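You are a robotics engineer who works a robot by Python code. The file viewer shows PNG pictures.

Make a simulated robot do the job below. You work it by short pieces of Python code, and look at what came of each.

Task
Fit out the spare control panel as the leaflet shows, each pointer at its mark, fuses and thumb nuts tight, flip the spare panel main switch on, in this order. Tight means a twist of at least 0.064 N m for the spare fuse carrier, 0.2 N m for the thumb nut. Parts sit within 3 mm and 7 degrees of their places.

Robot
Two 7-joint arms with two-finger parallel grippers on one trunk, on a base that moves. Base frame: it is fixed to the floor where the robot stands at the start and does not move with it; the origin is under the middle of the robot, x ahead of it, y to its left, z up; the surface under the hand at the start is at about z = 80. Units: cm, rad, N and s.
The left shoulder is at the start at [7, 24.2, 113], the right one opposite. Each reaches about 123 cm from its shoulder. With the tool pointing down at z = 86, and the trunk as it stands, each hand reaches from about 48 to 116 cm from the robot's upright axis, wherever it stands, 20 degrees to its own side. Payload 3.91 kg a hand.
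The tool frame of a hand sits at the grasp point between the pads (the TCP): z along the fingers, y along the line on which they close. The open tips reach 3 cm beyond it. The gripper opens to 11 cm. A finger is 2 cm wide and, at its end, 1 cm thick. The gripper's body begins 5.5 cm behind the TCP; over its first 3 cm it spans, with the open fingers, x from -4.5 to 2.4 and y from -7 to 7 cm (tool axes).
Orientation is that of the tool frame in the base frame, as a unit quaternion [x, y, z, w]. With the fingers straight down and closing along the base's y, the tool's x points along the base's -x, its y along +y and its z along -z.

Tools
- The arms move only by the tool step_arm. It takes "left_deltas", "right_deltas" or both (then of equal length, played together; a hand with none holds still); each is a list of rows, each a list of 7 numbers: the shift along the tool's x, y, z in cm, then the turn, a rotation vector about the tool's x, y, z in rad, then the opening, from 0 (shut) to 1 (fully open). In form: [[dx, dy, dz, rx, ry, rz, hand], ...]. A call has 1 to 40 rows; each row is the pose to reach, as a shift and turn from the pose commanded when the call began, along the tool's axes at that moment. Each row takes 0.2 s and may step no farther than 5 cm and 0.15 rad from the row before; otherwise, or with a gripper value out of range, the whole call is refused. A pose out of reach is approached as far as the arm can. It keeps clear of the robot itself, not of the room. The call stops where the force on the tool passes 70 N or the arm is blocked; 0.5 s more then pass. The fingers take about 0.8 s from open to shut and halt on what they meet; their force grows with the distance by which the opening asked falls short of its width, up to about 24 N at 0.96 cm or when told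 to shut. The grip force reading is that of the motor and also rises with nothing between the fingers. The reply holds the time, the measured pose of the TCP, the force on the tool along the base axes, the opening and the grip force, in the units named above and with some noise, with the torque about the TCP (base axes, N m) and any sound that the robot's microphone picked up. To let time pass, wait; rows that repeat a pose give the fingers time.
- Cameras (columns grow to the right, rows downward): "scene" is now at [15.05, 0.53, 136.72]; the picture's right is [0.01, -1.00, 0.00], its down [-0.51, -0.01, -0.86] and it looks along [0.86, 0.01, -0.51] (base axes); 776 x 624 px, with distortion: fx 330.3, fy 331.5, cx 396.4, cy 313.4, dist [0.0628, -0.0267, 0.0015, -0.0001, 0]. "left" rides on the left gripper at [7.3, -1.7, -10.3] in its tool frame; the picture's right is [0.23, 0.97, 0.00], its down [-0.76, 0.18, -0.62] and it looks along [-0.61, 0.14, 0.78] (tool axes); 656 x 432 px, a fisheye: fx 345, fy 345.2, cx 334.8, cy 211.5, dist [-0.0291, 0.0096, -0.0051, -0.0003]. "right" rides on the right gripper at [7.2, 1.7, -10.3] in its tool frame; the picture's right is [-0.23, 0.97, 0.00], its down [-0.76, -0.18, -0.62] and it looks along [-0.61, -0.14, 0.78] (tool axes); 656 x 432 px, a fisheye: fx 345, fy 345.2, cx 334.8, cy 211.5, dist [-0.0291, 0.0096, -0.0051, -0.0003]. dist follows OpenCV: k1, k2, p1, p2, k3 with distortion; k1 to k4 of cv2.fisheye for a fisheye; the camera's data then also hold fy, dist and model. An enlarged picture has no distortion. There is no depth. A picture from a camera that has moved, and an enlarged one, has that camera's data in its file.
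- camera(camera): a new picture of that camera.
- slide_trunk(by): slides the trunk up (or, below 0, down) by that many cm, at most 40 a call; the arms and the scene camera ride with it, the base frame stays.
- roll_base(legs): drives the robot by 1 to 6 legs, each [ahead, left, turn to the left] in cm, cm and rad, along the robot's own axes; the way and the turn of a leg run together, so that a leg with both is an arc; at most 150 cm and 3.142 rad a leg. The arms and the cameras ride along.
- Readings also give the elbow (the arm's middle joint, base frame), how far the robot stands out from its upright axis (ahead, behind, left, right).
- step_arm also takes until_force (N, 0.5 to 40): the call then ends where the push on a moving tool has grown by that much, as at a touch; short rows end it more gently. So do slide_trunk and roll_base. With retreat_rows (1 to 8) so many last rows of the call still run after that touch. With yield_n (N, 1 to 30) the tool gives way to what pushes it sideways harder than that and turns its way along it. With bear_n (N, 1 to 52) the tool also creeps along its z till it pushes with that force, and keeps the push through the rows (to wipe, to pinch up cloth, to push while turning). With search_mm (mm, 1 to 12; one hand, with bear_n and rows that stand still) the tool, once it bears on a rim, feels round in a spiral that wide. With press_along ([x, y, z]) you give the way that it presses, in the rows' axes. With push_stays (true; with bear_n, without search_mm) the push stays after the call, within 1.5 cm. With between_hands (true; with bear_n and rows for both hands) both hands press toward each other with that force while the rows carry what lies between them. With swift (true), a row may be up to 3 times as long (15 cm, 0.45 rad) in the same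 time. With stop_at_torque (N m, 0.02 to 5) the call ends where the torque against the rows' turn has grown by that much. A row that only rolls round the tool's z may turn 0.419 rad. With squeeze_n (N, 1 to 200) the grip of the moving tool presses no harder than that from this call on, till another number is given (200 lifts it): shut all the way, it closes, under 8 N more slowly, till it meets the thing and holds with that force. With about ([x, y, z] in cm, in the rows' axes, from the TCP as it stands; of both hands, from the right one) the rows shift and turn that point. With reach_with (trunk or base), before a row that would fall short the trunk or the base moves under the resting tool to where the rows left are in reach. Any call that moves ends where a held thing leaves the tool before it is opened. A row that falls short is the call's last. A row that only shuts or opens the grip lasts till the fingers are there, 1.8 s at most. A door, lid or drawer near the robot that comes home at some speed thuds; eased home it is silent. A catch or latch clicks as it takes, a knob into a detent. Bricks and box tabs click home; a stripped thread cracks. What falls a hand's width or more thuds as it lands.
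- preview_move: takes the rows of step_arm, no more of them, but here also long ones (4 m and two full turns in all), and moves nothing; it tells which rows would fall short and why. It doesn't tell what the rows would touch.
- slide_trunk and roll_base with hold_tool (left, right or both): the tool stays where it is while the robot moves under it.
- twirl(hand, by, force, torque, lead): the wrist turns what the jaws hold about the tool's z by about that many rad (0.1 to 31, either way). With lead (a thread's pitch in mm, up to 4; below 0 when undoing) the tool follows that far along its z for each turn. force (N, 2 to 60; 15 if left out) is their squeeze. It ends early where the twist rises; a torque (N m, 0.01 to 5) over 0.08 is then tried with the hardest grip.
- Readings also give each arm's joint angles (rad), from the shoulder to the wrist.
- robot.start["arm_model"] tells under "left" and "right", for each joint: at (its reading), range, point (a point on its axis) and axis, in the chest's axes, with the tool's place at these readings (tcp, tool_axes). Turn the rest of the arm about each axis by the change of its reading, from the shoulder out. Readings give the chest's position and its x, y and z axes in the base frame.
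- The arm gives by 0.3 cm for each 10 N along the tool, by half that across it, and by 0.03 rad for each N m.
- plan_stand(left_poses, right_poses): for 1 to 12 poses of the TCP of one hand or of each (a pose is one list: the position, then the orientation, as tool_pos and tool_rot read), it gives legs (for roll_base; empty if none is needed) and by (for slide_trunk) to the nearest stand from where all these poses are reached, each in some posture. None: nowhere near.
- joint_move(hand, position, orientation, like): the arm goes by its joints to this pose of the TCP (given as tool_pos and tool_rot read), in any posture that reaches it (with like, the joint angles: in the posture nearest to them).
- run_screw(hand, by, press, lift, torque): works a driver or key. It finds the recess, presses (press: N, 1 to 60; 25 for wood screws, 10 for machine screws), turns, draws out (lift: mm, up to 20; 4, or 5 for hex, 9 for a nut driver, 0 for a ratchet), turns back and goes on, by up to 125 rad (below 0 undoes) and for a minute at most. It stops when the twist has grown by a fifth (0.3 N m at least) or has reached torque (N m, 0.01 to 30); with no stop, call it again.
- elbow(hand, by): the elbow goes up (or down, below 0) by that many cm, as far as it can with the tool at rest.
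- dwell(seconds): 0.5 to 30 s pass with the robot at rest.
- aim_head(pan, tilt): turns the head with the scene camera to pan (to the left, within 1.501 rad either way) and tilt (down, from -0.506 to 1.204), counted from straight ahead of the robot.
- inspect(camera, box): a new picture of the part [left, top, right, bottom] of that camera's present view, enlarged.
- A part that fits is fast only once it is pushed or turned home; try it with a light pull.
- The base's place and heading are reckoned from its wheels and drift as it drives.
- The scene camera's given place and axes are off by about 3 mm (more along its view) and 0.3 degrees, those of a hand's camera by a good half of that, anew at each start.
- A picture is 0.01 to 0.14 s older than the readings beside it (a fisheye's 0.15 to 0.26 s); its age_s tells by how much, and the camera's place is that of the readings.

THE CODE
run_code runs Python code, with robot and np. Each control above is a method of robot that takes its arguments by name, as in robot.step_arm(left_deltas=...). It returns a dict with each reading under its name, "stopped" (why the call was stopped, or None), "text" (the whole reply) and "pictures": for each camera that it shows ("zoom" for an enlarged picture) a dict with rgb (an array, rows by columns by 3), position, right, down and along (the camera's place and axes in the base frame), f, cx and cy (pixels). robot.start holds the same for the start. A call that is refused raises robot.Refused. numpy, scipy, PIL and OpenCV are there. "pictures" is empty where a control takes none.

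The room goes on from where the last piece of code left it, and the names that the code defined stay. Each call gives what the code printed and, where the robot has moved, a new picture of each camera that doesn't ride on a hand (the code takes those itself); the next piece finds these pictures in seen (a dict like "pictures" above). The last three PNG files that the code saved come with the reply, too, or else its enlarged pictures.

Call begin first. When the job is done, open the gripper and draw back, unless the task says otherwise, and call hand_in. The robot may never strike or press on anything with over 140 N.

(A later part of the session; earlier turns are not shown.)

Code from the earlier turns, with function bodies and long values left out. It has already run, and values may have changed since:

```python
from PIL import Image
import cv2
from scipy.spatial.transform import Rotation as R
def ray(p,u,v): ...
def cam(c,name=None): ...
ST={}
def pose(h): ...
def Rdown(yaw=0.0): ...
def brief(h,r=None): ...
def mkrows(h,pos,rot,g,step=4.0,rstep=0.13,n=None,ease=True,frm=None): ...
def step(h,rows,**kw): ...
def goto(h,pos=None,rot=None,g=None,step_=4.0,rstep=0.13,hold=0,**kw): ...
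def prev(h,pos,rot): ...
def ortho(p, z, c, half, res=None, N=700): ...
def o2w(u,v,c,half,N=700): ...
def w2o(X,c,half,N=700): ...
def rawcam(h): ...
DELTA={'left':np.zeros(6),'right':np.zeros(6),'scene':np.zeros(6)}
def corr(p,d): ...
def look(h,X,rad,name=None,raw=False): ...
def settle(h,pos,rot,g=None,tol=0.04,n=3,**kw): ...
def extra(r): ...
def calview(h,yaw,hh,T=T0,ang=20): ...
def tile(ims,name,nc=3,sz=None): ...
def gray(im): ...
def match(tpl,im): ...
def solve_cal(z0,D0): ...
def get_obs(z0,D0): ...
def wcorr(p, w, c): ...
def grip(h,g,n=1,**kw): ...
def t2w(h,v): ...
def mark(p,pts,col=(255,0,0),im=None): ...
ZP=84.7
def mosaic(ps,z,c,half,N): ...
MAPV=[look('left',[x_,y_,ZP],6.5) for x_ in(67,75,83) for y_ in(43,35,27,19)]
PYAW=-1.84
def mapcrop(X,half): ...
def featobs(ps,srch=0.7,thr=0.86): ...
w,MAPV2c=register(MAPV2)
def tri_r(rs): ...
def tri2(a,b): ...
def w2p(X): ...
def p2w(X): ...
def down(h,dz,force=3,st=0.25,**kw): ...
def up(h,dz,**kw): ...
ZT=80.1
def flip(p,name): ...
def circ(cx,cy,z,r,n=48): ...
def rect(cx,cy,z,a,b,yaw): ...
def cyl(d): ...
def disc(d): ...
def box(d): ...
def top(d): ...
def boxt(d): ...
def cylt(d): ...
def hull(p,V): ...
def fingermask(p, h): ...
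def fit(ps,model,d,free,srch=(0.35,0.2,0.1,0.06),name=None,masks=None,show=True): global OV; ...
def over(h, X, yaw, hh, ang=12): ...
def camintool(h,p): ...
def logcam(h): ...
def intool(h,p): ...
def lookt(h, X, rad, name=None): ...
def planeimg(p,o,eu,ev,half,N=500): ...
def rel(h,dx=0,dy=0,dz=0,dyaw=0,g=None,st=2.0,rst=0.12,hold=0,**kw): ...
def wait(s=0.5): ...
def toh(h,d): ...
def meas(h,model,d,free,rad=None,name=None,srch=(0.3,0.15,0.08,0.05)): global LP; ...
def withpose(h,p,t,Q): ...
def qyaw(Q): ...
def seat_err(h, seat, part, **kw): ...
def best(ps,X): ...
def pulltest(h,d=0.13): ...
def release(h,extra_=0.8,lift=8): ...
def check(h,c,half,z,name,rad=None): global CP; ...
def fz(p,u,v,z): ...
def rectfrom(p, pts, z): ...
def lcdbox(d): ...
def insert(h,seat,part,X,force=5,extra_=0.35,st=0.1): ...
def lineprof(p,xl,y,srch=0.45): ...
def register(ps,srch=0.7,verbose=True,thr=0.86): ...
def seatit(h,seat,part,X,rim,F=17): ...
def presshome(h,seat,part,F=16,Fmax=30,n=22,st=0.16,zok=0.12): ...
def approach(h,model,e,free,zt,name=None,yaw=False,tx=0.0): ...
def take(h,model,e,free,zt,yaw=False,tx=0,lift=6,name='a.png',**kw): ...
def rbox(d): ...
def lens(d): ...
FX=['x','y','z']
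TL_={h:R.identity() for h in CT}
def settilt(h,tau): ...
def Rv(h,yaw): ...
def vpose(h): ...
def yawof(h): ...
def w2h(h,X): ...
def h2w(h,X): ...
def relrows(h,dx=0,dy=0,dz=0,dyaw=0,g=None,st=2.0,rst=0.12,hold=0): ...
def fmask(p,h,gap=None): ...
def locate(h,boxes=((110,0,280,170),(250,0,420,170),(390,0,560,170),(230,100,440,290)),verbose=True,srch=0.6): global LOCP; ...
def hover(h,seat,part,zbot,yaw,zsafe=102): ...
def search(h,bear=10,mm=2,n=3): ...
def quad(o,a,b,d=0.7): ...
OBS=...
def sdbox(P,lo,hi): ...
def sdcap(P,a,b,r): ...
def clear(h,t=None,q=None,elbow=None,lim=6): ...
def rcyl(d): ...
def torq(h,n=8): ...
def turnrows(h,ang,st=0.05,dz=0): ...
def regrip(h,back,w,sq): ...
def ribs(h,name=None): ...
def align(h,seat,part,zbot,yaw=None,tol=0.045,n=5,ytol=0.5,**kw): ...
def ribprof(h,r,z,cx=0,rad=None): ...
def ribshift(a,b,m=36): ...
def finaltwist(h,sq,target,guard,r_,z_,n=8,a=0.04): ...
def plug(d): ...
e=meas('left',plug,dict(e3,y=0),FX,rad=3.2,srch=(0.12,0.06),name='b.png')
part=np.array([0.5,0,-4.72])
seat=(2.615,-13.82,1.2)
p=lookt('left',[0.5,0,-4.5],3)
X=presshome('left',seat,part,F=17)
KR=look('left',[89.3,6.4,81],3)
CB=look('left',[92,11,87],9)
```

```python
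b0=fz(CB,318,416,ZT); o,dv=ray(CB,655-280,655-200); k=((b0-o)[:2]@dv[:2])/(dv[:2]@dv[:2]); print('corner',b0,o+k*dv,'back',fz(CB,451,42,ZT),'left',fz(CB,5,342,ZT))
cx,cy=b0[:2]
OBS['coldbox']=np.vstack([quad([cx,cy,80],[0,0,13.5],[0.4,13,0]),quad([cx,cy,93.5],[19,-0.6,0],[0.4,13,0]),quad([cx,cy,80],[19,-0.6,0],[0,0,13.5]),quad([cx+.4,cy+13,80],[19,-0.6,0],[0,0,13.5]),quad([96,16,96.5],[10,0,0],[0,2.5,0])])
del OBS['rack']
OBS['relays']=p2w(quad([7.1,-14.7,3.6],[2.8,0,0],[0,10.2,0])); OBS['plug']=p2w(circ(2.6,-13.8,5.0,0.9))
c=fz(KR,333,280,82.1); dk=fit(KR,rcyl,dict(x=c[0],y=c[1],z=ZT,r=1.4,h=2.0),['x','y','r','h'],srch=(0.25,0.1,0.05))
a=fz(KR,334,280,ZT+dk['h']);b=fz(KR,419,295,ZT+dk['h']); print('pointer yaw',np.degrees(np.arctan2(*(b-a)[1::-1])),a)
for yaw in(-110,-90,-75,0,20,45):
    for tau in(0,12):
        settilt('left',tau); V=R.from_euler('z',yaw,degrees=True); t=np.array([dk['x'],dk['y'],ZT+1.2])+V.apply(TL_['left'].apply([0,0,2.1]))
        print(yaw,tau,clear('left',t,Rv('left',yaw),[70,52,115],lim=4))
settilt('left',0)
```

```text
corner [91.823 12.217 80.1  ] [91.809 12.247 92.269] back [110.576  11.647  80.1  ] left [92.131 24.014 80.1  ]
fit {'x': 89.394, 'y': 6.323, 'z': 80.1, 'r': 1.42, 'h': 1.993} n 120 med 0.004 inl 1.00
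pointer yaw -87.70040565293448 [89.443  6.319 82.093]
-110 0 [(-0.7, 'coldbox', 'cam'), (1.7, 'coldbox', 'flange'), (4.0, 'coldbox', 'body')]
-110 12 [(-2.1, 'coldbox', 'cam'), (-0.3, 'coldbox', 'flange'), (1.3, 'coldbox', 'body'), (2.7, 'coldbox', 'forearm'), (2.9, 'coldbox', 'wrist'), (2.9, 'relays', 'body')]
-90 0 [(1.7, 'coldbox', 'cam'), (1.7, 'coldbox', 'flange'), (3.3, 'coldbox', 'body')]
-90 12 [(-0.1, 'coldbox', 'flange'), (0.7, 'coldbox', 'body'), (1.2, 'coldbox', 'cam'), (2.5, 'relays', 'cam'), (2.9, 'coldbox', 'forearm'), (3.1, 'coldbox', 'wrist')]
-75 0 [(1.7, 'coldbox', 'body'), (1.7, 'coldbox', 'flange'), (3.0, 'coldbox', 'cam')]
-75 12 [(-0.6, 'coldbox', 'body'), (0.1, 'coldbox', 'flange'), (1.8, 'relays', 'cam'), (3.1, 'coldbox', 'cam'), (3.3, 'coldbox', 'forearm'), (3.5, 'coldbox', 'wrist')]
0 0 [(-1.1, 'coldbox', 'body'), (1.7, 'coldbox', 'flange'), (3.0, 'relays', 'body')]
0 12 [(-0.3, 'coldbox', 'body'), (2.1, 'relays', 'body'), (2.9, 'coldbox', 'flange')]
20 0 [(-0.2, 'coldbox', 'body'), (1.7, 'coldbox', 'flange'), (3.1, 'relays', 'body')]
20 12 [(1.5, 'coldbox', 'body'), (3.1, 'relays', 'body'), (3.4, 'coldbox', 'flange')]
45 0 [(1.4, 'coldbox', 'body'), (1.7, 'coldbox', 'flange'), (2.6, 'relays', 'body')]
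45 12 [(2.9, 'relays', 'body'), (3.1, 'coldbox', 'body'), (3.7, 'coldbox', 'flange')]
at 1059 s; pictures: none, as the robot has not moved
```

```python
def pointer(p,e,dark=False,name=None):
    r=e['r']; im=ortho(p,e['z']+e['h'],(e['x'],e['y']),r*1.1,N=440); g=im.astype(float).min(2); jj,ii=np.meshgrid(np.arange(440),np.arange(440)); W=o2w(jj,ii,(e['x'],e['y']),r*1.1,440)
    rr=np.hypot(W[0]-e['x'],W[1]-e['y']); m=rr<r*0.93
    if dark: g=-g
    bg=np.median(g[m]); hi=np.percentile(g[m],98.5); k=((g>(bg+hi)/2)&m).astype(np.uint8); k=cv2.morphologyEx(k,cv2.MORPH_OPEN,np.ones((9,9),np.uint8))
    n,lab,st,_=cv2.connectedComponentsWithStats(k); k=lab==1+np.argmax(st[1:,4])
    P_=np.stack([W[0][k],W[1][k]],1); c=P_.mean(0); v=np.linalg.svd(P_-c,full_matrices=False)[2][0]; d=c-[e['x'],e['y']]; v*=np.sign(v@d)
    a=np.degrees(np.arctan2(v[1],v[0])); print('pointer axis %.1f, centroid dir %.1f'%(a,np.degrees(np.arctan2(d[1],d[0]))),'at %.2f'%np.linalg.norm(d))
    if name: im=im.copy(); im[k&((ii+jj)%4==0)]=(255,0,255); Image.fromarray(im).save(name)
    return a
goto('left',[dk['x'],dk['y'],102],Rv('left',-85),g=4.0/11); goto('left',[dk['x'],dk['y'],88.3],Rv('left',-85),until_force=6); wait(); brief('left'); print(clear('left'),ST['left_elbow'])
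assert not ST['stopped']
dk.update(r=1.42,h=2.0)
e=meas('left',rcyl,toh('left',dk),['x','y'],rad=2.6); assert np.hypot(e['x'],e['y'])<0.5
e=take('left',rcyl,e,['x','y'],-3.3,lift=8)
pa_=pointer(LP,e,name='b.png')
```

```text
left pos [89.25  6.48 88.31] yaw -84.9 zax [ 0.003 -0.003 -1.   ] F [-0.1  0.4  0.5] T [-0.02  0.    0.02] gap 3.96 gf 0.1 stop None
[(2.6, 'coldbox', 'body'), (5.4, 'coldbox', 'cam'), (5.8, 'coldbox', 'flange')] [71.92, 53.53, 115.55]
fit {'x': 0.008, 'y': 0.021, 'z': np.float64(-8.211), 'r': 1.42, 'h': 2.0} n 120 med 0.007 inl 1.00
fit {'x': -0.048, 'y': 0.047, 'z': np.float64(-3.34), 'r': 1.42, 'h': 2.0} n 120 med 0.013 inl 0.99
fit {'x': -0.05, 'y': 0.044, 'z': np.float64(-3.34), 'r': 1.42, 'h': 2.0} n 120 med 0.012 inl 0.98
left pos [89.35  6.26 83.48] yaw -84.9 zax [ 0.003 -0.003 -1.   ] F [ 0.  -0.3  0.8] T [-0.01  0.01  0.  ] gap 3.96 gf 0.0 stop None
left pos [89.46  6.23 83.4 ] yaw -84.9 zax [ 0.003 -0.003 -1.   ] F [-0.1 -0.1 -0.1] T [-0.01 -0.01 -0.02] gap 2.71 gf 24.6 stop None
fit {'x': -0.031, 'y': 0.003, 'z': np.float64(-3.34), 'r': 1.42, 'h': 2.0} n 69 med 0.009 inl 0.81
left pos [89.43  6.24 91.31] yaw -84.9 zax [ 0.003 -0.003 -1.   ] F [ 0.   0.4 -0.3] T [ 0.   -0.05 -0.05] gap 2.71 gf 24.0 stop None
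fit {'x': -0.09, 'y': -0.011, 'z': -3.202, 'r': 1.42, 'h': 2.0} n 69 med 0.005 inl 1.00
fit {'x': -0.022, 'y': 0.002, 'z': np.float64(-3.34), 'r': 1.42, 'h': 2.0} n 69 med 0.014 inl 0.96
pointer axis -4.0, centroid dir -0.3 at 0.72
at 1077 s; pictures: scene, a.png, b.png
```

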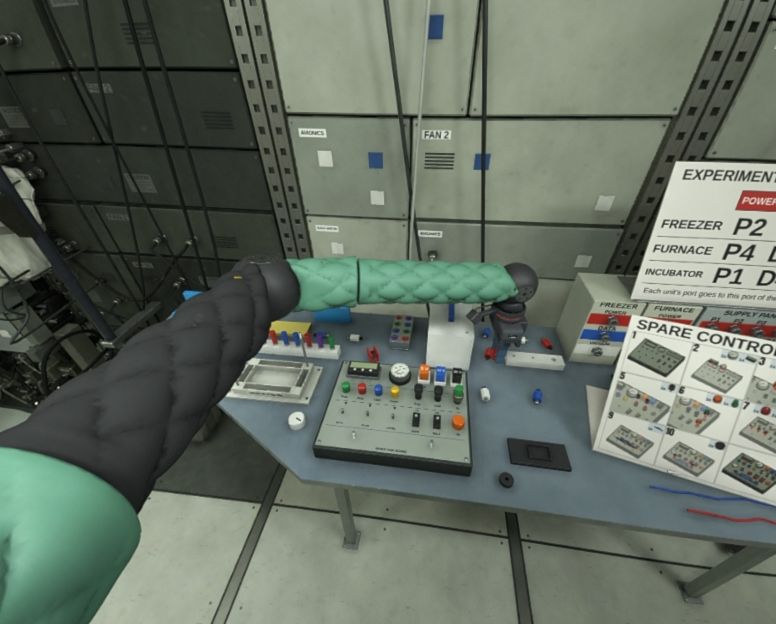

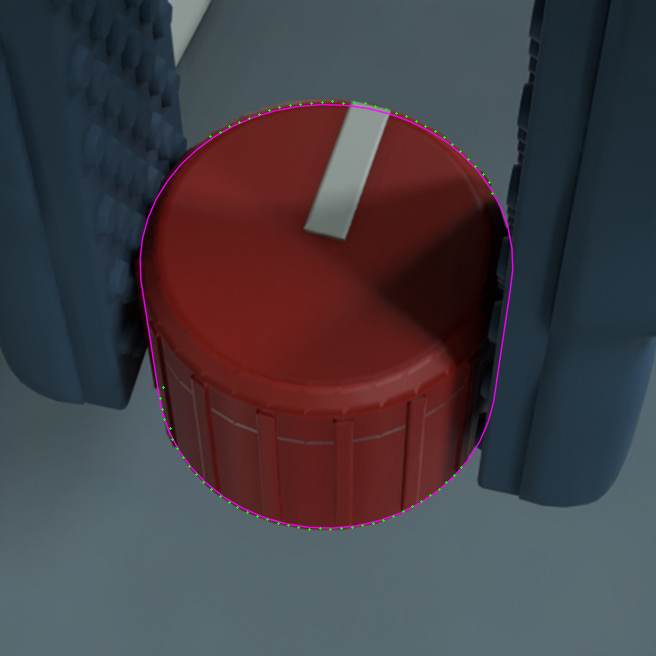

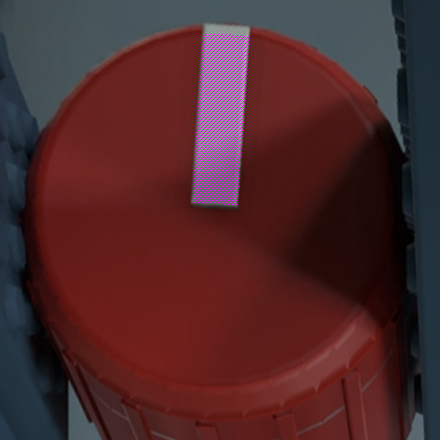

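```python
SH={}
for k,y_ in(('MODE',12.2),('FLOW',6.4),('LEVEL',0.6)):
    X0_=p2w([-3.82,y_,1.3]); d=fit([best(MAPV2c,X0_),best(MAPV,X0_)],rcyl,dict(x=X0_[0],y=X0_[1],z=ZP,h=1.3,r=0.3,c=0.05),['x','y','r','h'],srch=(0.1,0.05),show=False); SH[k]=w2p([d['x'],d['y'],ZP]); print(k,SH[k],d['r'],d['h'])
part=np.array([-0.04,0,-3.29]); seat=(-3.81,0.59,0); yw=4.0
rel('left',dz=12); goto('left',[76,24,104],Rv('left',-30))
hover('left',seat,part,4.0,yw,zsafe=102); print(ST['left_elbow'],clear('left'))
X=align('left',seat,part,1.8,yw,ytol=0.7)
p=lookt('left',[0,0,-4],3); flip(p,'b.png')
X=seatit('left',seat,part,X,1.3,F=15)
p=lookt('left',[0,0,-3],3.5); flip(p,'a.png')
```

```text
MODE [-3.799 12.199  0.   ] 0.30679002427325397 1.173119483254429
FLOW [-3.784  6.401  0.   ] 0.3089195953746658 1.204339959656103
LEVEL [-3.785  0.596  0.   ] 0.3099295575851331 1.1944196830310585
left pos [71.53 31.23 91.85] yaw 2.1 zax [ 0.004 -0.008 -1.   ] F [ 0.6 -0.5 -0.3] T [-0.02 -0.01 -0.03] gap 2.71 gf 23.9 stop None
[61.76, 80.62, 116.08] []
reg ['FAIL', 'FLOW', 'FUSE1', 'FUSE2', 'J1', 'LEVEL', 'MAIN', 'MODE', 'ON1', 'ON2', 'SPARE', 'TEST'] 0 lamps 36 line pts; w [0.059 0.012 0.009] [-0.0015, 0.0028, 0.0009] med res 0.16
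part at [-3.832  0.69   3.996] hand yaw on panel 3.95 tilt [-0.001  0.009] map-reading [ 0.148 -0.047  0.136]
part at [-3.83   0.521  1.817] hand yaw on panel 3.95 tilt [-0.002  0.009] map-reading [ 0.093 -0.147 -0.003]
part at [-3.823  0.537  1.748] hand yaw on panel 3.95 tilt [-0.001  0.009] map-reading [0.032 0.089 0.128]
part at [-3.75   0.545  1.867] hand yaw on panel 3.95 tilt [-0.002  0.009] map-reading [ 0.174 -0.095  0.157]
part at [-3.861  0.628  1.715] hand yaw on panel 3.93 tilt [-0.     0.007] map-reading [ 0.11  -0.087  0.105]
part at [-3.806  0.629  1.869] hand yaw on panel 3.93 tilt [-0.001  0.007] map-reading [ 0.154 -0.118  0.049]
  >> ['heard: snap', "stopped in row 23 (left hand): the force on the tool changed by as much as was asked; the commanded pose now lies on the row's line, as far along as the tool got"]
left pos [71.53 31.11 87.88] yaw 2.1 zax [ 0.002 -0.002 -1.   ] F [ 0.8 -1.4 -1.7] T [-0.01 -0.05  0.02] gap 2.71 gf 24.6 stop stopped in row 23 (left hand): the force on the tool changed by as much as was asked; the commanded pose now lies on the row's line, as far along as the tool got
part at [-3.783  0.592 -0.004] hand yaw on panel 3.97 tilt [0.001 0.001] map-reading [ 0.2   -0.055  0.106]
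  F [0.98, -0.02, 3.74] part [-3.784  0.589 -0.004]
  F [-0.75, 0.19, 8.73] part [-3.784  0.588 -0.004]
  F [-0.55, 0.64, 11.71] part [-3.784  0.587 -0.005]
  F [-1.67, 1.22, 13.93] part [-3.784  0.586 -0.007]
  F [-1.56, 2.07, 19.08] part [-3.784  0.583 -0.007]
  unloaded [0.53, -1.03, -1.84]
at 1105 s; pictures: scene, b.png, a.png
```

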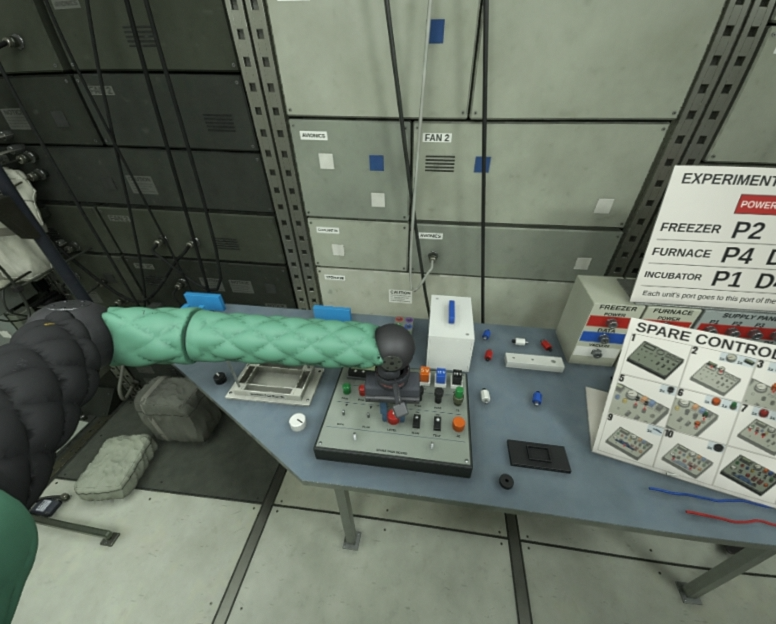

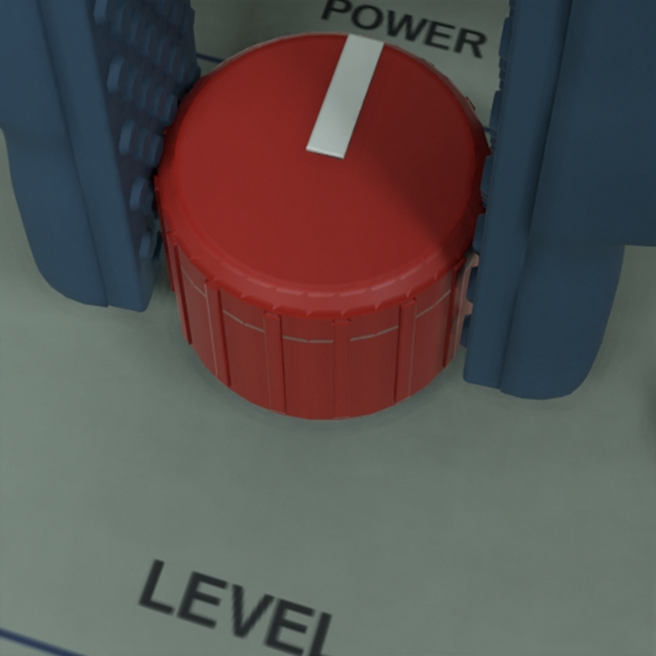

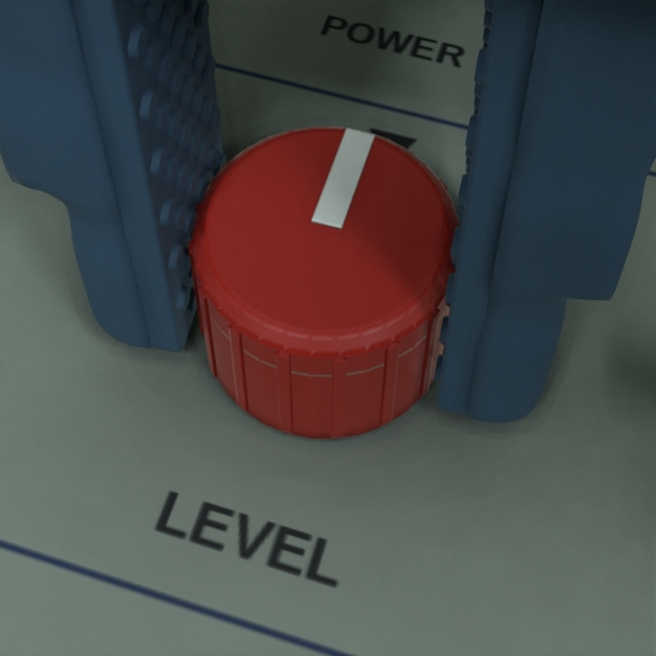

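```python
release('left',0.6,lift=18)
goto('left',[72,55,107],Rv('left',0),g=7/11); over('left',[82.4,78.7,82],0,23,ang=18); brief('left')
KK=look('left',[82.6,79,81],3); flip(KK,'b.png'); cam('left','a.png')
```

```text
left pos [ 78.96  78.61 105.1 ] yaw -0.2 zax [-0.004  0.002 -1.   ] F [-0.5  0.8 -1.5] T [-0.02  0.    0.01] gap 7.01 gf 0.1 stop None
at 1115 s; pictures: scene, b.png, a.png
```

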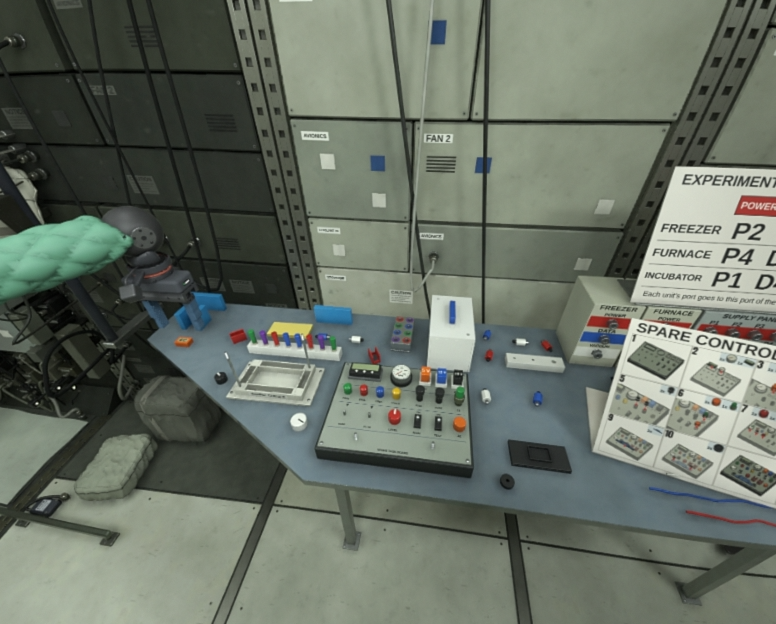

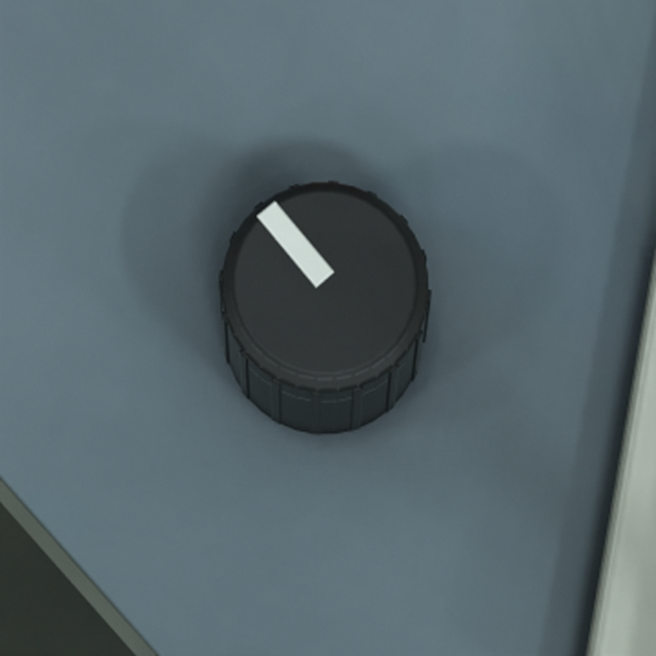

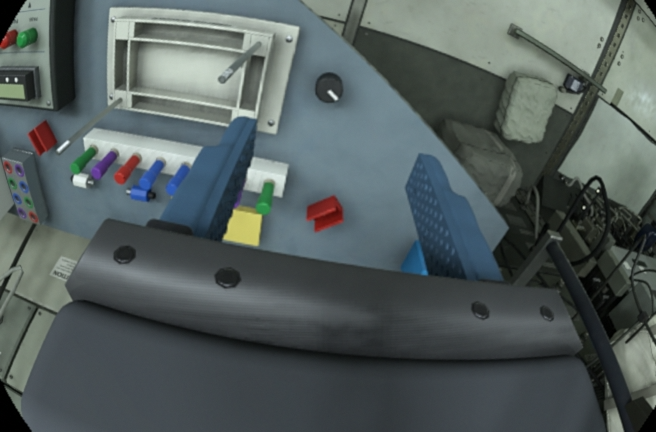

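```python
c=fz(KK,325,280,82.2); dk=fit(KK,rcyl,dict(x=c[0],y=c[1],z=ZT,r=1.42,h=2.1),['x','y','r','h'],srch=(0.25,0.1,0.05)); pointer(KK,dk)
OBS['plugs']=quad([93.2,51,87.4],[0,26,0],[1.8,0,0])
print(clear('left',[dk['x'],dk['y'],83.4],Rv('left',-110),[35,100,115]))
goto('left',[dk['x'],dk['y'],104],Rv('left',-110),g=4.0/11); goto('left',[dk['x'],dk['y'],88.3],Rv('left',-110),until_force=6); wait(); brief('left'); print(clear('left'),ST['left_elbow'])
assert not ST['stopped']
e=meas('left',rcyl,toh('left',dk),['x','y','h'],rad=2.6); assert np.hypot(e['x'],e['y'])<0.5
e['h']=2.08
e=take('left',rcyl,e,['x','y'],-3.3,lift=8)
pa_=pointer(LP,e,name='b.png')
```

```text
fit {'x': 82.699, 'y': 79.055, 'z': 80.1, 'r': 1.418, 'h': 2.005} n 120 med 0.006 inl 1.00
pointer axis 52.7, centroid dir 50.0 at 0.66
[(3.8, 'rods', 'flange'), (3.9, 'plugs', 'body'), (3.9, 'rods', 'body'), (5.1, 'rods', 'forearm'), (5.3, 'rods', 'wrist')]
left pos [82.59 79.15 88.34] yaw -110.0 zax [ 0.004  0.001 -1.   ] F [ 0.1  0.6 -0.1] T [-0.01 -0.02  0.01] gap 4.02 gf 0.0 stop None
[(4.0, 'rods', 'body'), (4.1, 'rods', 'flange')] [37.73, 99.54, 119.5]
fit {'x': 0.101, 'y': 0.112, 'z': np.float64(-8.24), 'r': 1.418, 'h': 1.985} n 120 med 0.006 inl 0.97
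fit {'x': -0.081, 'y': -0.022, 'z': np.float64(-3.3), 'r': 1.418, 'h': 2.08} n 119 med 0.019 inl 0.67
fit {'x': 0.02, 'y': 0.035, 'z': np.float64(-3.3), 'r': 1.418, 'h': 2.08} n 120 med 0.014 inl 0.86
left pos [82.73 79.13 83.43] yaw -110.0 zax [ 0.004  0.001 -1.   ] F [ 0.5  0.4 -0.3] T [-0.02 -0.01  0.  ] gap 4.02 gf 0.0 stop None
left pos [82.72 79.12 83.47] yaw -110.0 zax [ 0.003 -0.    -1.   ] F [-0.7 -0.5  0.3] T [-0.02  0.    0.03] gap 2.66 gf 23.6 stop None
fit {'x': -0.005, 'y': -0.049, 'z': np.float64(-3.3), 'r': 1.418, 'h': 2.08} n 69 med 0.014 inl 0.81
left pos [82.85 79.05 91.5 ] yaw -110.0 zax [ 0.003 -0.    -1.   ] F [ 0.  -0.1 -0.4] T [-0.01  0.02  0.02] gap 2.66 gf 23.9 stop None
fit {'x': 0.058, 'y': 0.003, 'z': -3.393, 'r': 1.418, 'h': 2.08} n 68 med 0.003 inl 1.00
fit {'x': 0.011, 'y': -0.009, 'z': np.float64(-3.3), 'r': 1.418, 'h': 2.08} n 68 med 0.010 inl 1.00
pointer axis 163.1, centroid dir 158.5 at 0.58
at 1134 s; pictures: scene, a.png, b.png
```

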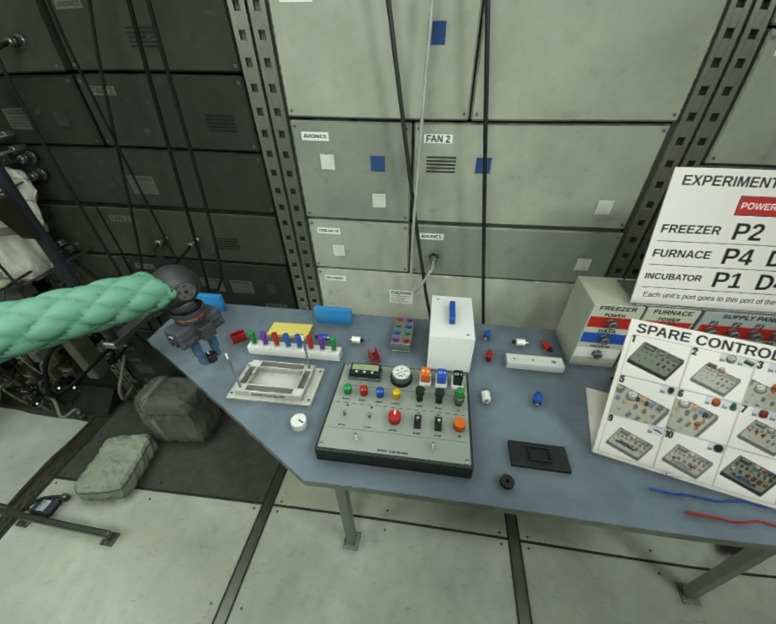

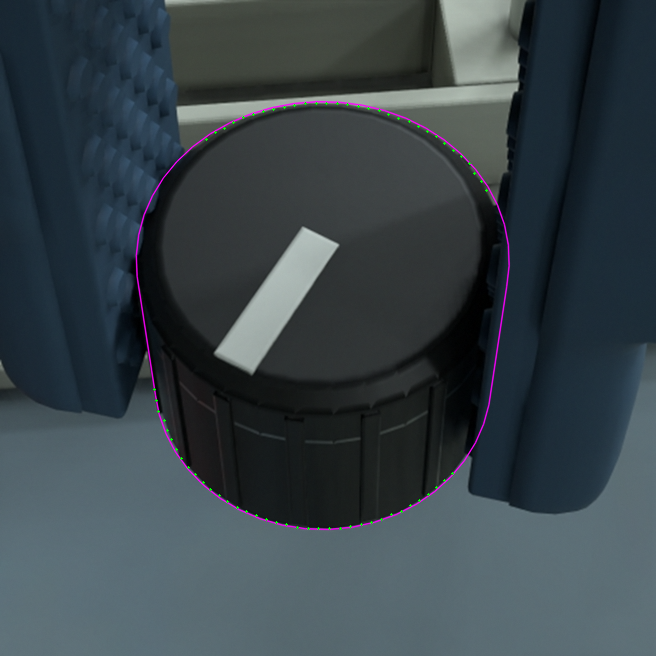

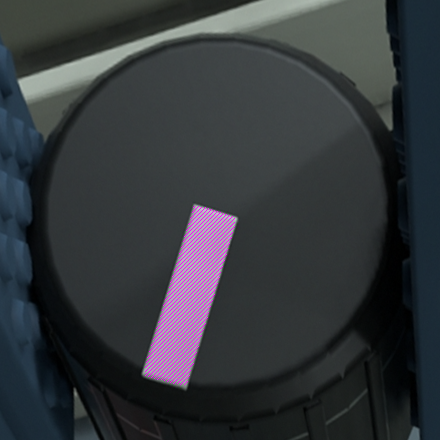

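```python
part=np.array([0.03,0,-3.34]); seat=(-3.787,6.4,0); yw=-163.1
rel('left',dz=14); goto('left',[72,50,105],Rv('left',-130))
hover('left',seat,part,4.0,yw,zsafe=102); print(ST['left_elbow'],clear('left'))
X=align('left',seat,part,1.8,yw,ytol=0.7,tol=0.06)
p=lookt('left',[0,0,-4],3); flip(p,'b.png')
X=seatit('left',seat,part,X,1.25,F=11)
p=lookt('left',[0,0,-3],3.5); flip(p,'a.png')
```

```text
left pos [71.7  36.83 91.92] yaw -164.7 zax [-0.003  0.006 -1.   ] F [ 0.5  0.1 -0.9] T [0.01 0.01 0.01] gap 2.66 gf 24.1 stop None
[57.03, 85.01, 112.91] []
reg ['FAIL', 'FUSE1', 'LINK', 'MODE', 'PASS', 'POWER', 'SPARE', 'TASK', 't1', 't2'] 0 lamps 34 line pts; w [-0.015  0.097 -0.1  ] [-0.0038, -0.0027, 0.0005] med res 0.21
part at [-3.851  6.375  3.925] hand yaw on panel -162.84 tilt [ 0.    -0.002] map-reading [0.135 0.004 0.045]
part at [-3.891  6.387  1.858] hand yaw on panel -162.84 tilt [ 0.    -0.002] map-reading [ 0.055 -0.043  0.068]
part at [-3.826  6.335  1.815] hand yaw on panel -162.85 tilt [ 0.    -0.002] map-reading [-0.022 -0.057  0.175]
part at [-3.757  6.364  1.826] hand yaw on panel -162.84 tilt [ 0.001 -0.002] map-reading [ 0.03  -0.04   0.076]
  >> ['heard: snap', "stopped in row 21 (left hand): the force on the tool changed by as much as was asked; the commanded pose now lies on the row's line, as far along as the tool got"]
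left pos [71.86 36.87 87.96] yaw -164.7 zax [-0.001 -0.004 -1.   ] F [-3.   0.4  1. ] T [-0.18 -0.04 -0.02] gap 2.66 gf 24.2 stop stopped in row 21 (left hand): the force on the tool changed by as much as was asked; the commanded pose now lies on the row's line, as far along as the tool got
part at [-3.794  6.396 -0.007] hand yaw on panel -162.87 tilt [-0.     0.004] map-reading [0.031 0.003 0.073]
  F [0.0, 0.54, 3.96] part [-3.794  6.396 -0.007]
  F [-3.9, 0.86, 9.22] part [-3.795  6.401 -0.009]
  F [-1.43, 1.27, 11.76] part [-3.794  6.399 -0.011]
  unloaded [-3.31, -0.08, 1.78]
at 1156 s; pictures: scene, b.png, a.png
```

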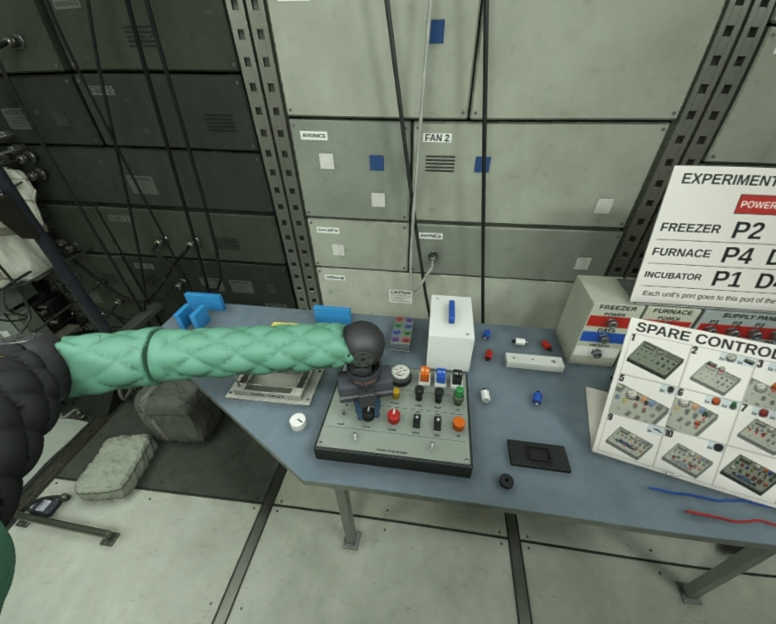

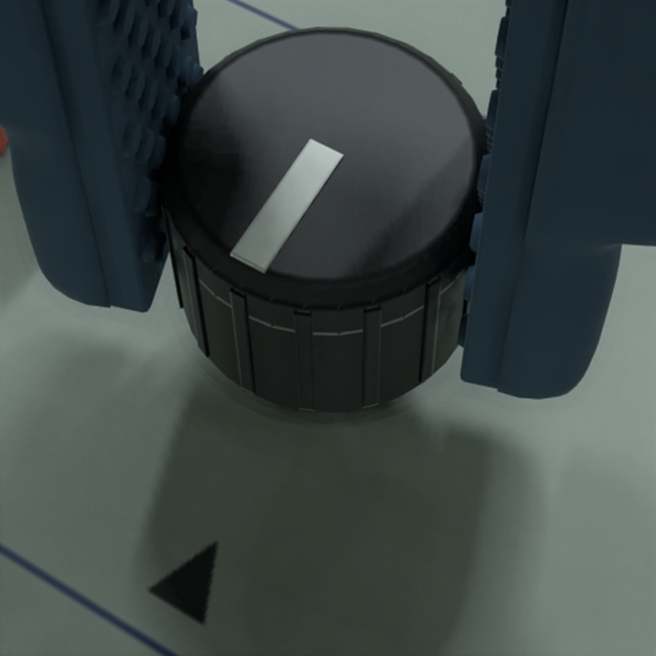

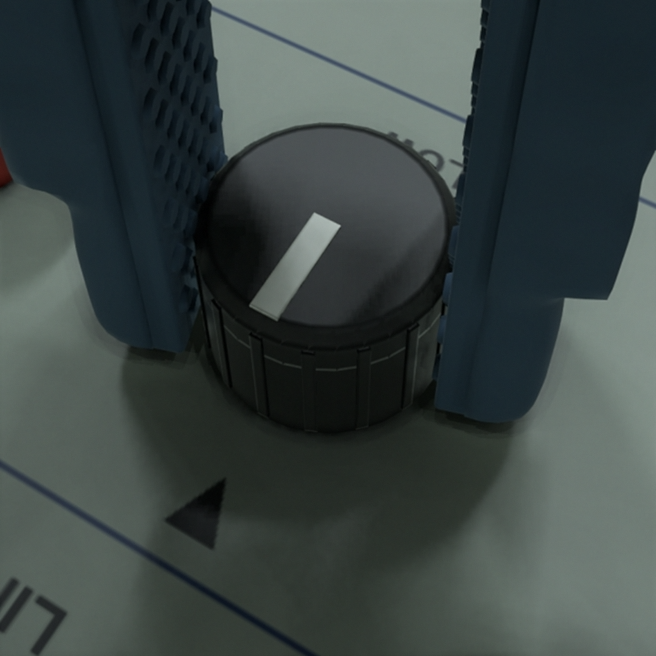

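```python
release('left',0.6,lift=16)
goto('left',[71.5,54,103],Rv('left',-140),g=5.0/11); wait()
t,Q=vpose('left'); KW=withpose('left',lookt('left',w2h('left',[71.3,54,81]),3.2),t,Q)
dk=fit(KW,rcyl,dict(x=71.3,y=54.0,z=ZT,r=1.8,h=2.0),['x','y','r','h'],srch=(0.5,0.25,0.1,0.05),name='a.png'); pointer(KW,dk,dark=True,name='b.png')
```

```text
fit {'x': 71.381, 'y': 53.804, 'z': 80.1, 'r': 1.795, 'h': 2.146} n 120 med 0.005 inl 0.95
pointer axis -117.0, centroid dir -117.0 at 0.84
at 1163 s; pictures: scene, a.png, b.png
```

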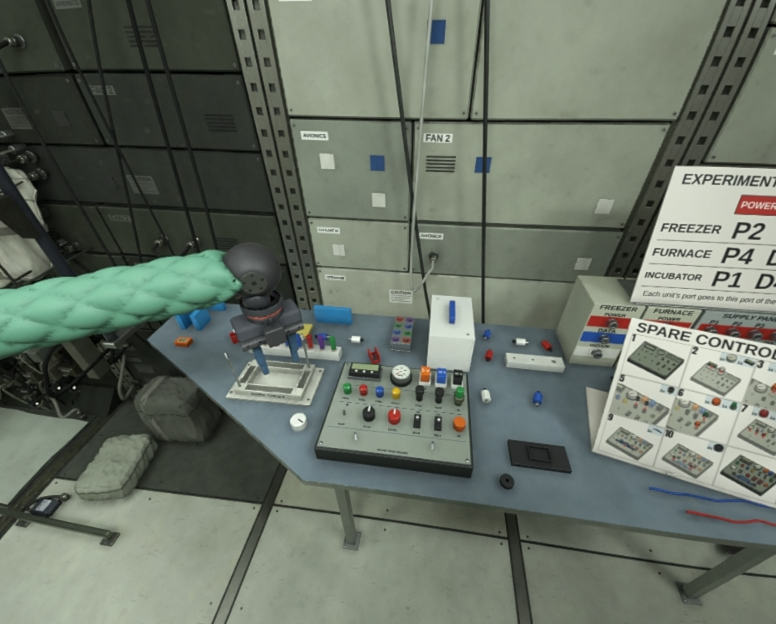

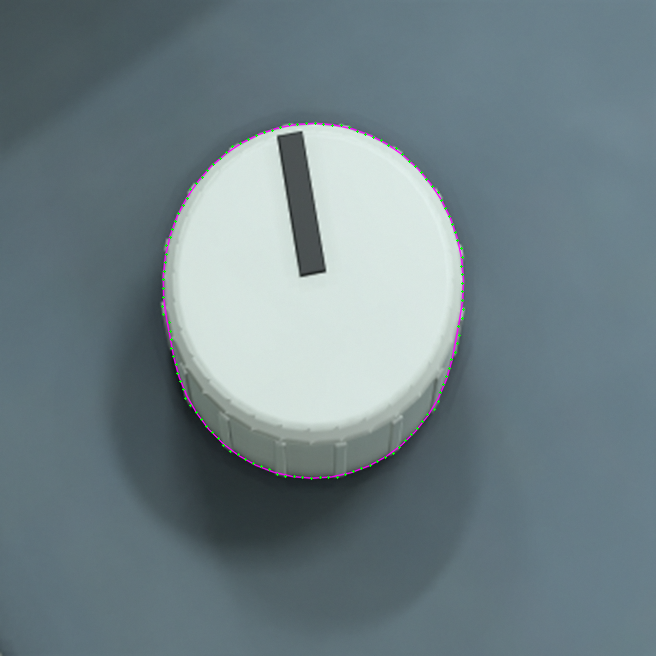

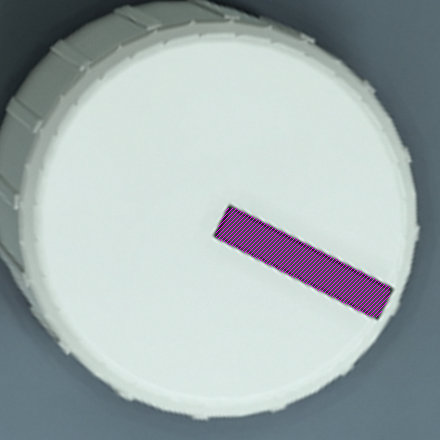

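```python
dk.update(r=1.81,h=2.08)
goto('left',[dk['x'],dk['y'],88.3],Rv('left',-140),g=4.8/11,until_force=6); wait(); brief('left'); print(clear('left'),ST['left_elbow'])
assert not ST['stopped']
e=meas('left',rcyl,toh('left',dk),['x','y'],rad=3); assert np.hypot(e['x'],e['y'])<0.5
e=take('left',rcyl,e,['x','y'],-3.3,lift=8)
pa_=pointer(LP,e,dark=True)
part=np.array([e['x'],0,e['z']]); seat=(-3.795,12.2,0); yw=-pa_
rel('left',dz=10); goto('left',[71,47,102],Rv('left',-80))
hover('left',seat,part,4.0,yw,zsafe=100); print(ST['left_elbow'],clear('left'))
X=align('left',seat,part,1.8,yw,ytol=0.7,tol=0.06)
p=lookt('left',[0,0,-4],3.3); flip(p,'b.png')
```

```text
left pos [71.37 53.73 88.3 ] yaw -140.2 zax [ 0.  0. -1.] F [-0.4  0.1  0.8] T [-0.01  0.   -0.04] gap 4.75 gf 0.1 stop None
[] [43.97, 95.62, 115.22]
fit {'x': -0.056, 'y': -0.101, 'z': np.float64(-8.2), 'r': 1.81, 'h': 2.08} n 120 med 0.009 inl 0.99
fit {'x': 0.025, 'y': 0.146, 'z': np.float64(-3.27), 'r': 1.81, 'h': 2.08} n 113 med 0.006 inl 1.00
fit {'x': 0.011, 'y': -0.071, 'z': np.float64(-3.27), 'r': 1.81, 'h': 2.08} n 120 med 0.006 inl 1.00
left pos [71.37 53.72 83.35] yaw -140.2 zax [ 0.  0. -1.] F [0.4 0.2 1.2] T [ 0.04  0.01 -0.01] gap 4.75 gf 0.0 stop None
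left pos [71.32 53.68 83.38] yaw -139.8 zax [-0.002 -0.005 -1.   ] F [-0.5  0.1  0.6] T [ 0.   -0.01 -0.02] gap 3.45 gf 23.5 stop None
fit {'x': -0.022, 'y': 0.001, 'z': np.float64(-3.27), 'r': 1.81, 'h': 2.08} n 77 med 0.004 inl 1.00
left pos [71.31 53.9  91.31] yaw -139.8 zax [-0.002 -0.007 -1.   ] F [ 1.5  0.1 -0.5] T [ 0.01 -0.03  0.  ] gap 3.45 gf 23.9 stop None
fit {'x': -0.015, 'y': -0.001, 'z': -3.277, 'r': 1.81, 'h': 2.08} n 77 med 0.005 inl 0.99
fit {'x': -0.019, 'y': -0.002, 'z': np.float64(-3.27), 'r': 1.81, 'h': 2.08} n 78 med 0.005 inl 0.99
pointer axis 22.8, centroid dir 22.2 at 0.86
left pos [71.97 42.61 91.77] yaw -24.8 zax [-0.002  0.002 -1.   ] F [-0.3  1.1  1.1] T [0.02 0.01 0.01] gap 3.45 gf 24.2 stop None
[52.18, 89.13, 111.48] []
reg ['FLOW', 'LEVEL', 'MODE', 'SPARE', 'TASK'] 0 lamps 16 line pts; w [-0.002 -0.013 -0.019] [-0.0001, -0.0002, 0.0009] med res 0.09
part at [-3.771 12.115  3.933] hand yaw on panel -22.93 tilt [ 0.001 -0.002] map-reading [ 0.122 -0.058  0.133]
part at [-3.838 12.233  1.845] hand yaw on panel -22.93 tilt [ 0.001 -0.002] map-reading [ 0.069 -0.008  0.145]
at 1189 s; pictures: scene, a.png, b.png
```

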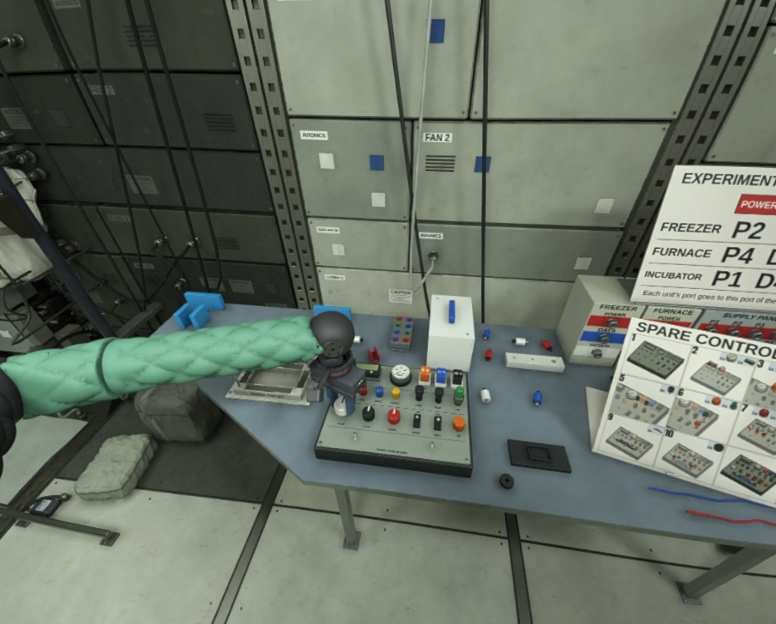

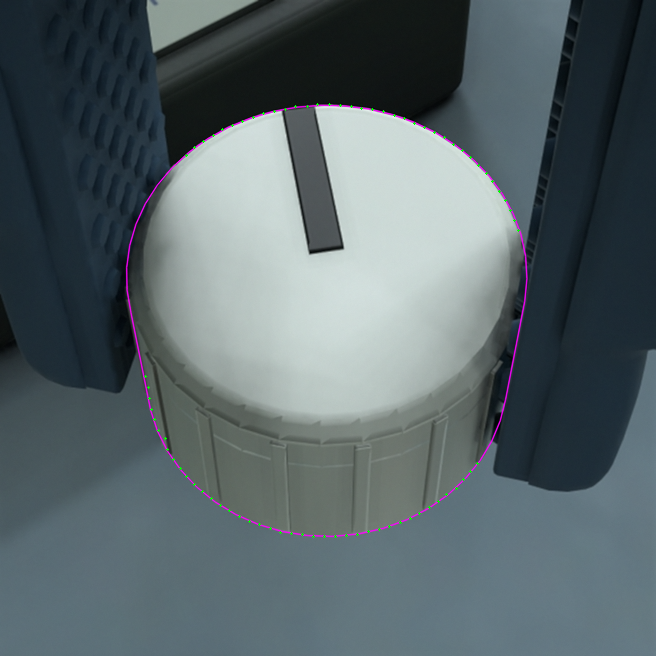

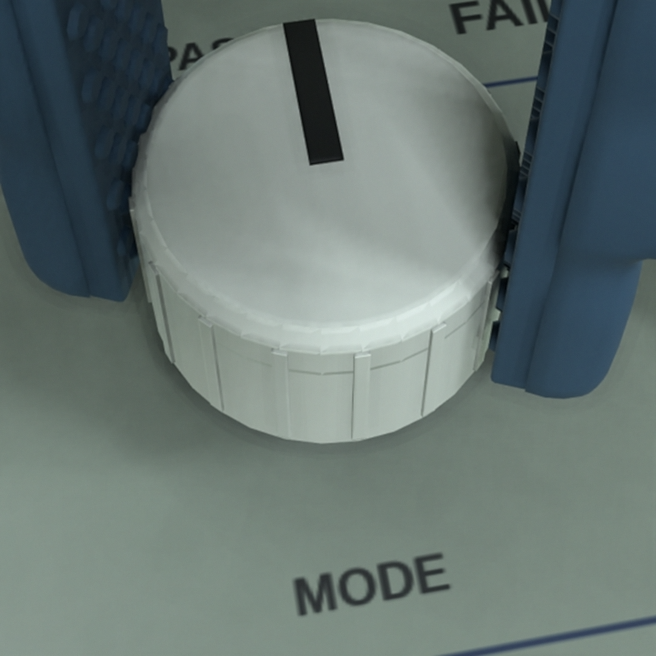

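```python
X=seatit('left',seat,part,X,1.25,F=11)
if X is not None and X[2]<0.12:
    release('left',0.6,lift=14)
    goto('left',[75,38,104],Rv('left',0),g=1.0); wait()
    check('left',(-3.0,6.4),8.5,2.1,'a.png')
    for k,y_,r_,dk_ in(('MODE',12.2,1.8,True),('FLOW',6.4,1.4,False),('LEVEL',0.6,1.4,False)):
        check('left',(-3.8,y_),2.5,2.1,None); c=p2w([-3.79,y_,0]); print(k,'%.1f'%(pointer(CP,dict(x=c[0],y=c[1],z=ZP,h=2.12,r=r_),dark=dk_)-PYAW))
    goto('left',[88,38,104],Rv('left',0)); over('left',[94.2,39.1,82],0,18,ang=22); brief('left')
    GD=look('left',[94.2,39.1,81],3.8); flip(GD,'b.png'); cam('left','c.png')
```

```text
>> ['heard: snap', "stopped in row 22 (left hand): the force on the tool changed by as much as was asked; the commanded pose now lies on the row's line, as far along as the tool got"]
left pos [71.97 42.52 87.93] yaw -24.8 zax [-0.002  0.    -1.   ] F [ 1.7 -0.4  1.5] T [-0.12  0.    0.01] gap 3.45 gf 24.1 stop stopped in row 22 (left hand): the force on the tool changed by as much as was asked; the commanded pose now lies on the row's line, as far along as the tool got
part at [-3.817 12.208  0.013] hand yaw on panel -22.93 tilt [ 0.002 -0.   ] map-reading [0.081 0.133 0.053]
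  F [0.8, 0.19, 3.92] part [-3.817 12.207  0.007]
  F [-0.14, 0.46, 9.1] part [-3.816 12.208  0.009]
  F [-0.19, 1.01, 11.71] part [-3.815 12.209  0.005]
  unloaded [0.39, 0.08, 0.43]
pointer axis -1.9, centroid dir -0.6 at 0.82
MODE -0.1
pointer axis -1.8, centroid dir -1.3 at 0.62
FLOW 0.0
pointer axis -1.9, centroid dir -2.8 at 0.62
LEVEL -0.1
left pos [89.81 39.25 99.92] yaw 0.0 zax [ 0.004 -0.004 -1.   ] F [ 0.1 -0.1  0.2] T [ 0.05 -0.01  0.01] gap 11.01 gf 0.0 stop None
at 1207 s; pictures: scene, a.png, b.png, c.png
```

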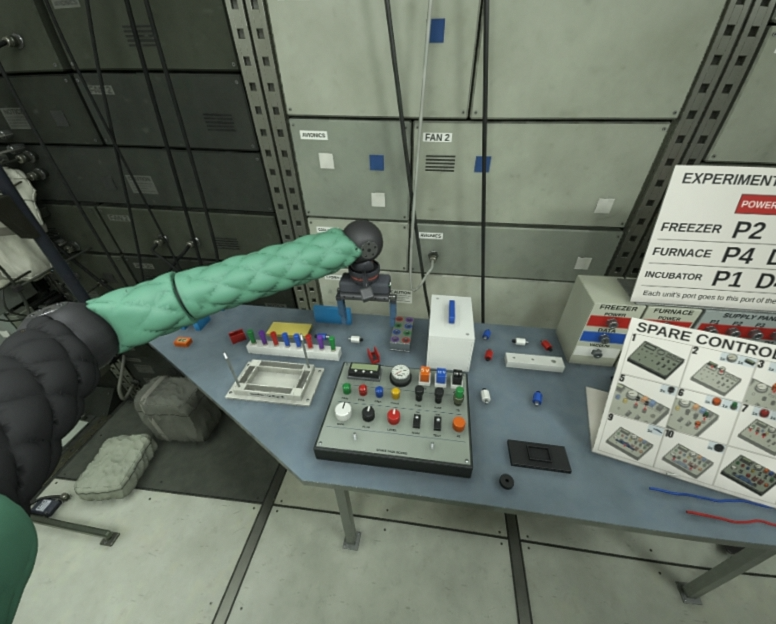

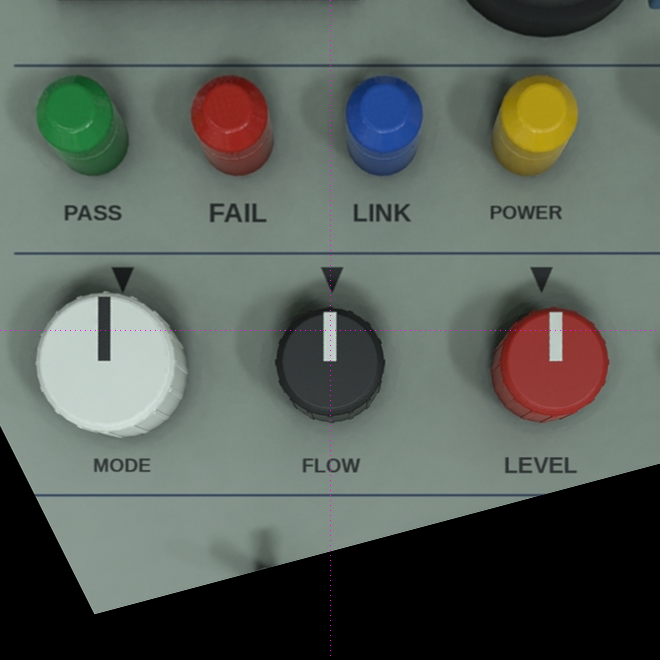

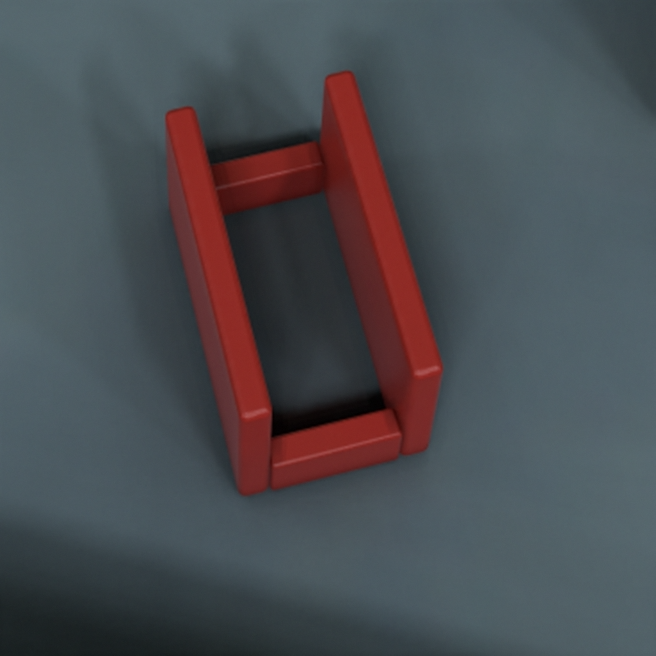

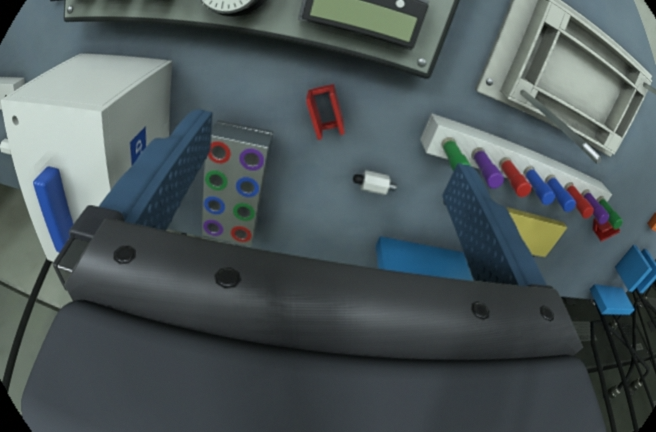

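```python
import inspect as _i
brief('left'); brief('right')
```

```text
left pos [89.81 39.25 99.92] yaw 0.0 zax [ 0.004 -0.004 -1.   ] F [ 0.1 -0.1  0.2] T [ 0.05 -0.01  0.01] gap 11.01 gf 0.0 stop None
right pos [ 51.89 -26.38 119.87] yaw 0.2 zax [-0.004  0.004 -1.   ] F [-0.2 -0.1 -0.1] T [ 0.   -0.02  0.  ] gap 10.96 gf 0.2 stop None
at 1207 s; pictures: none, as the robot has not moved
```

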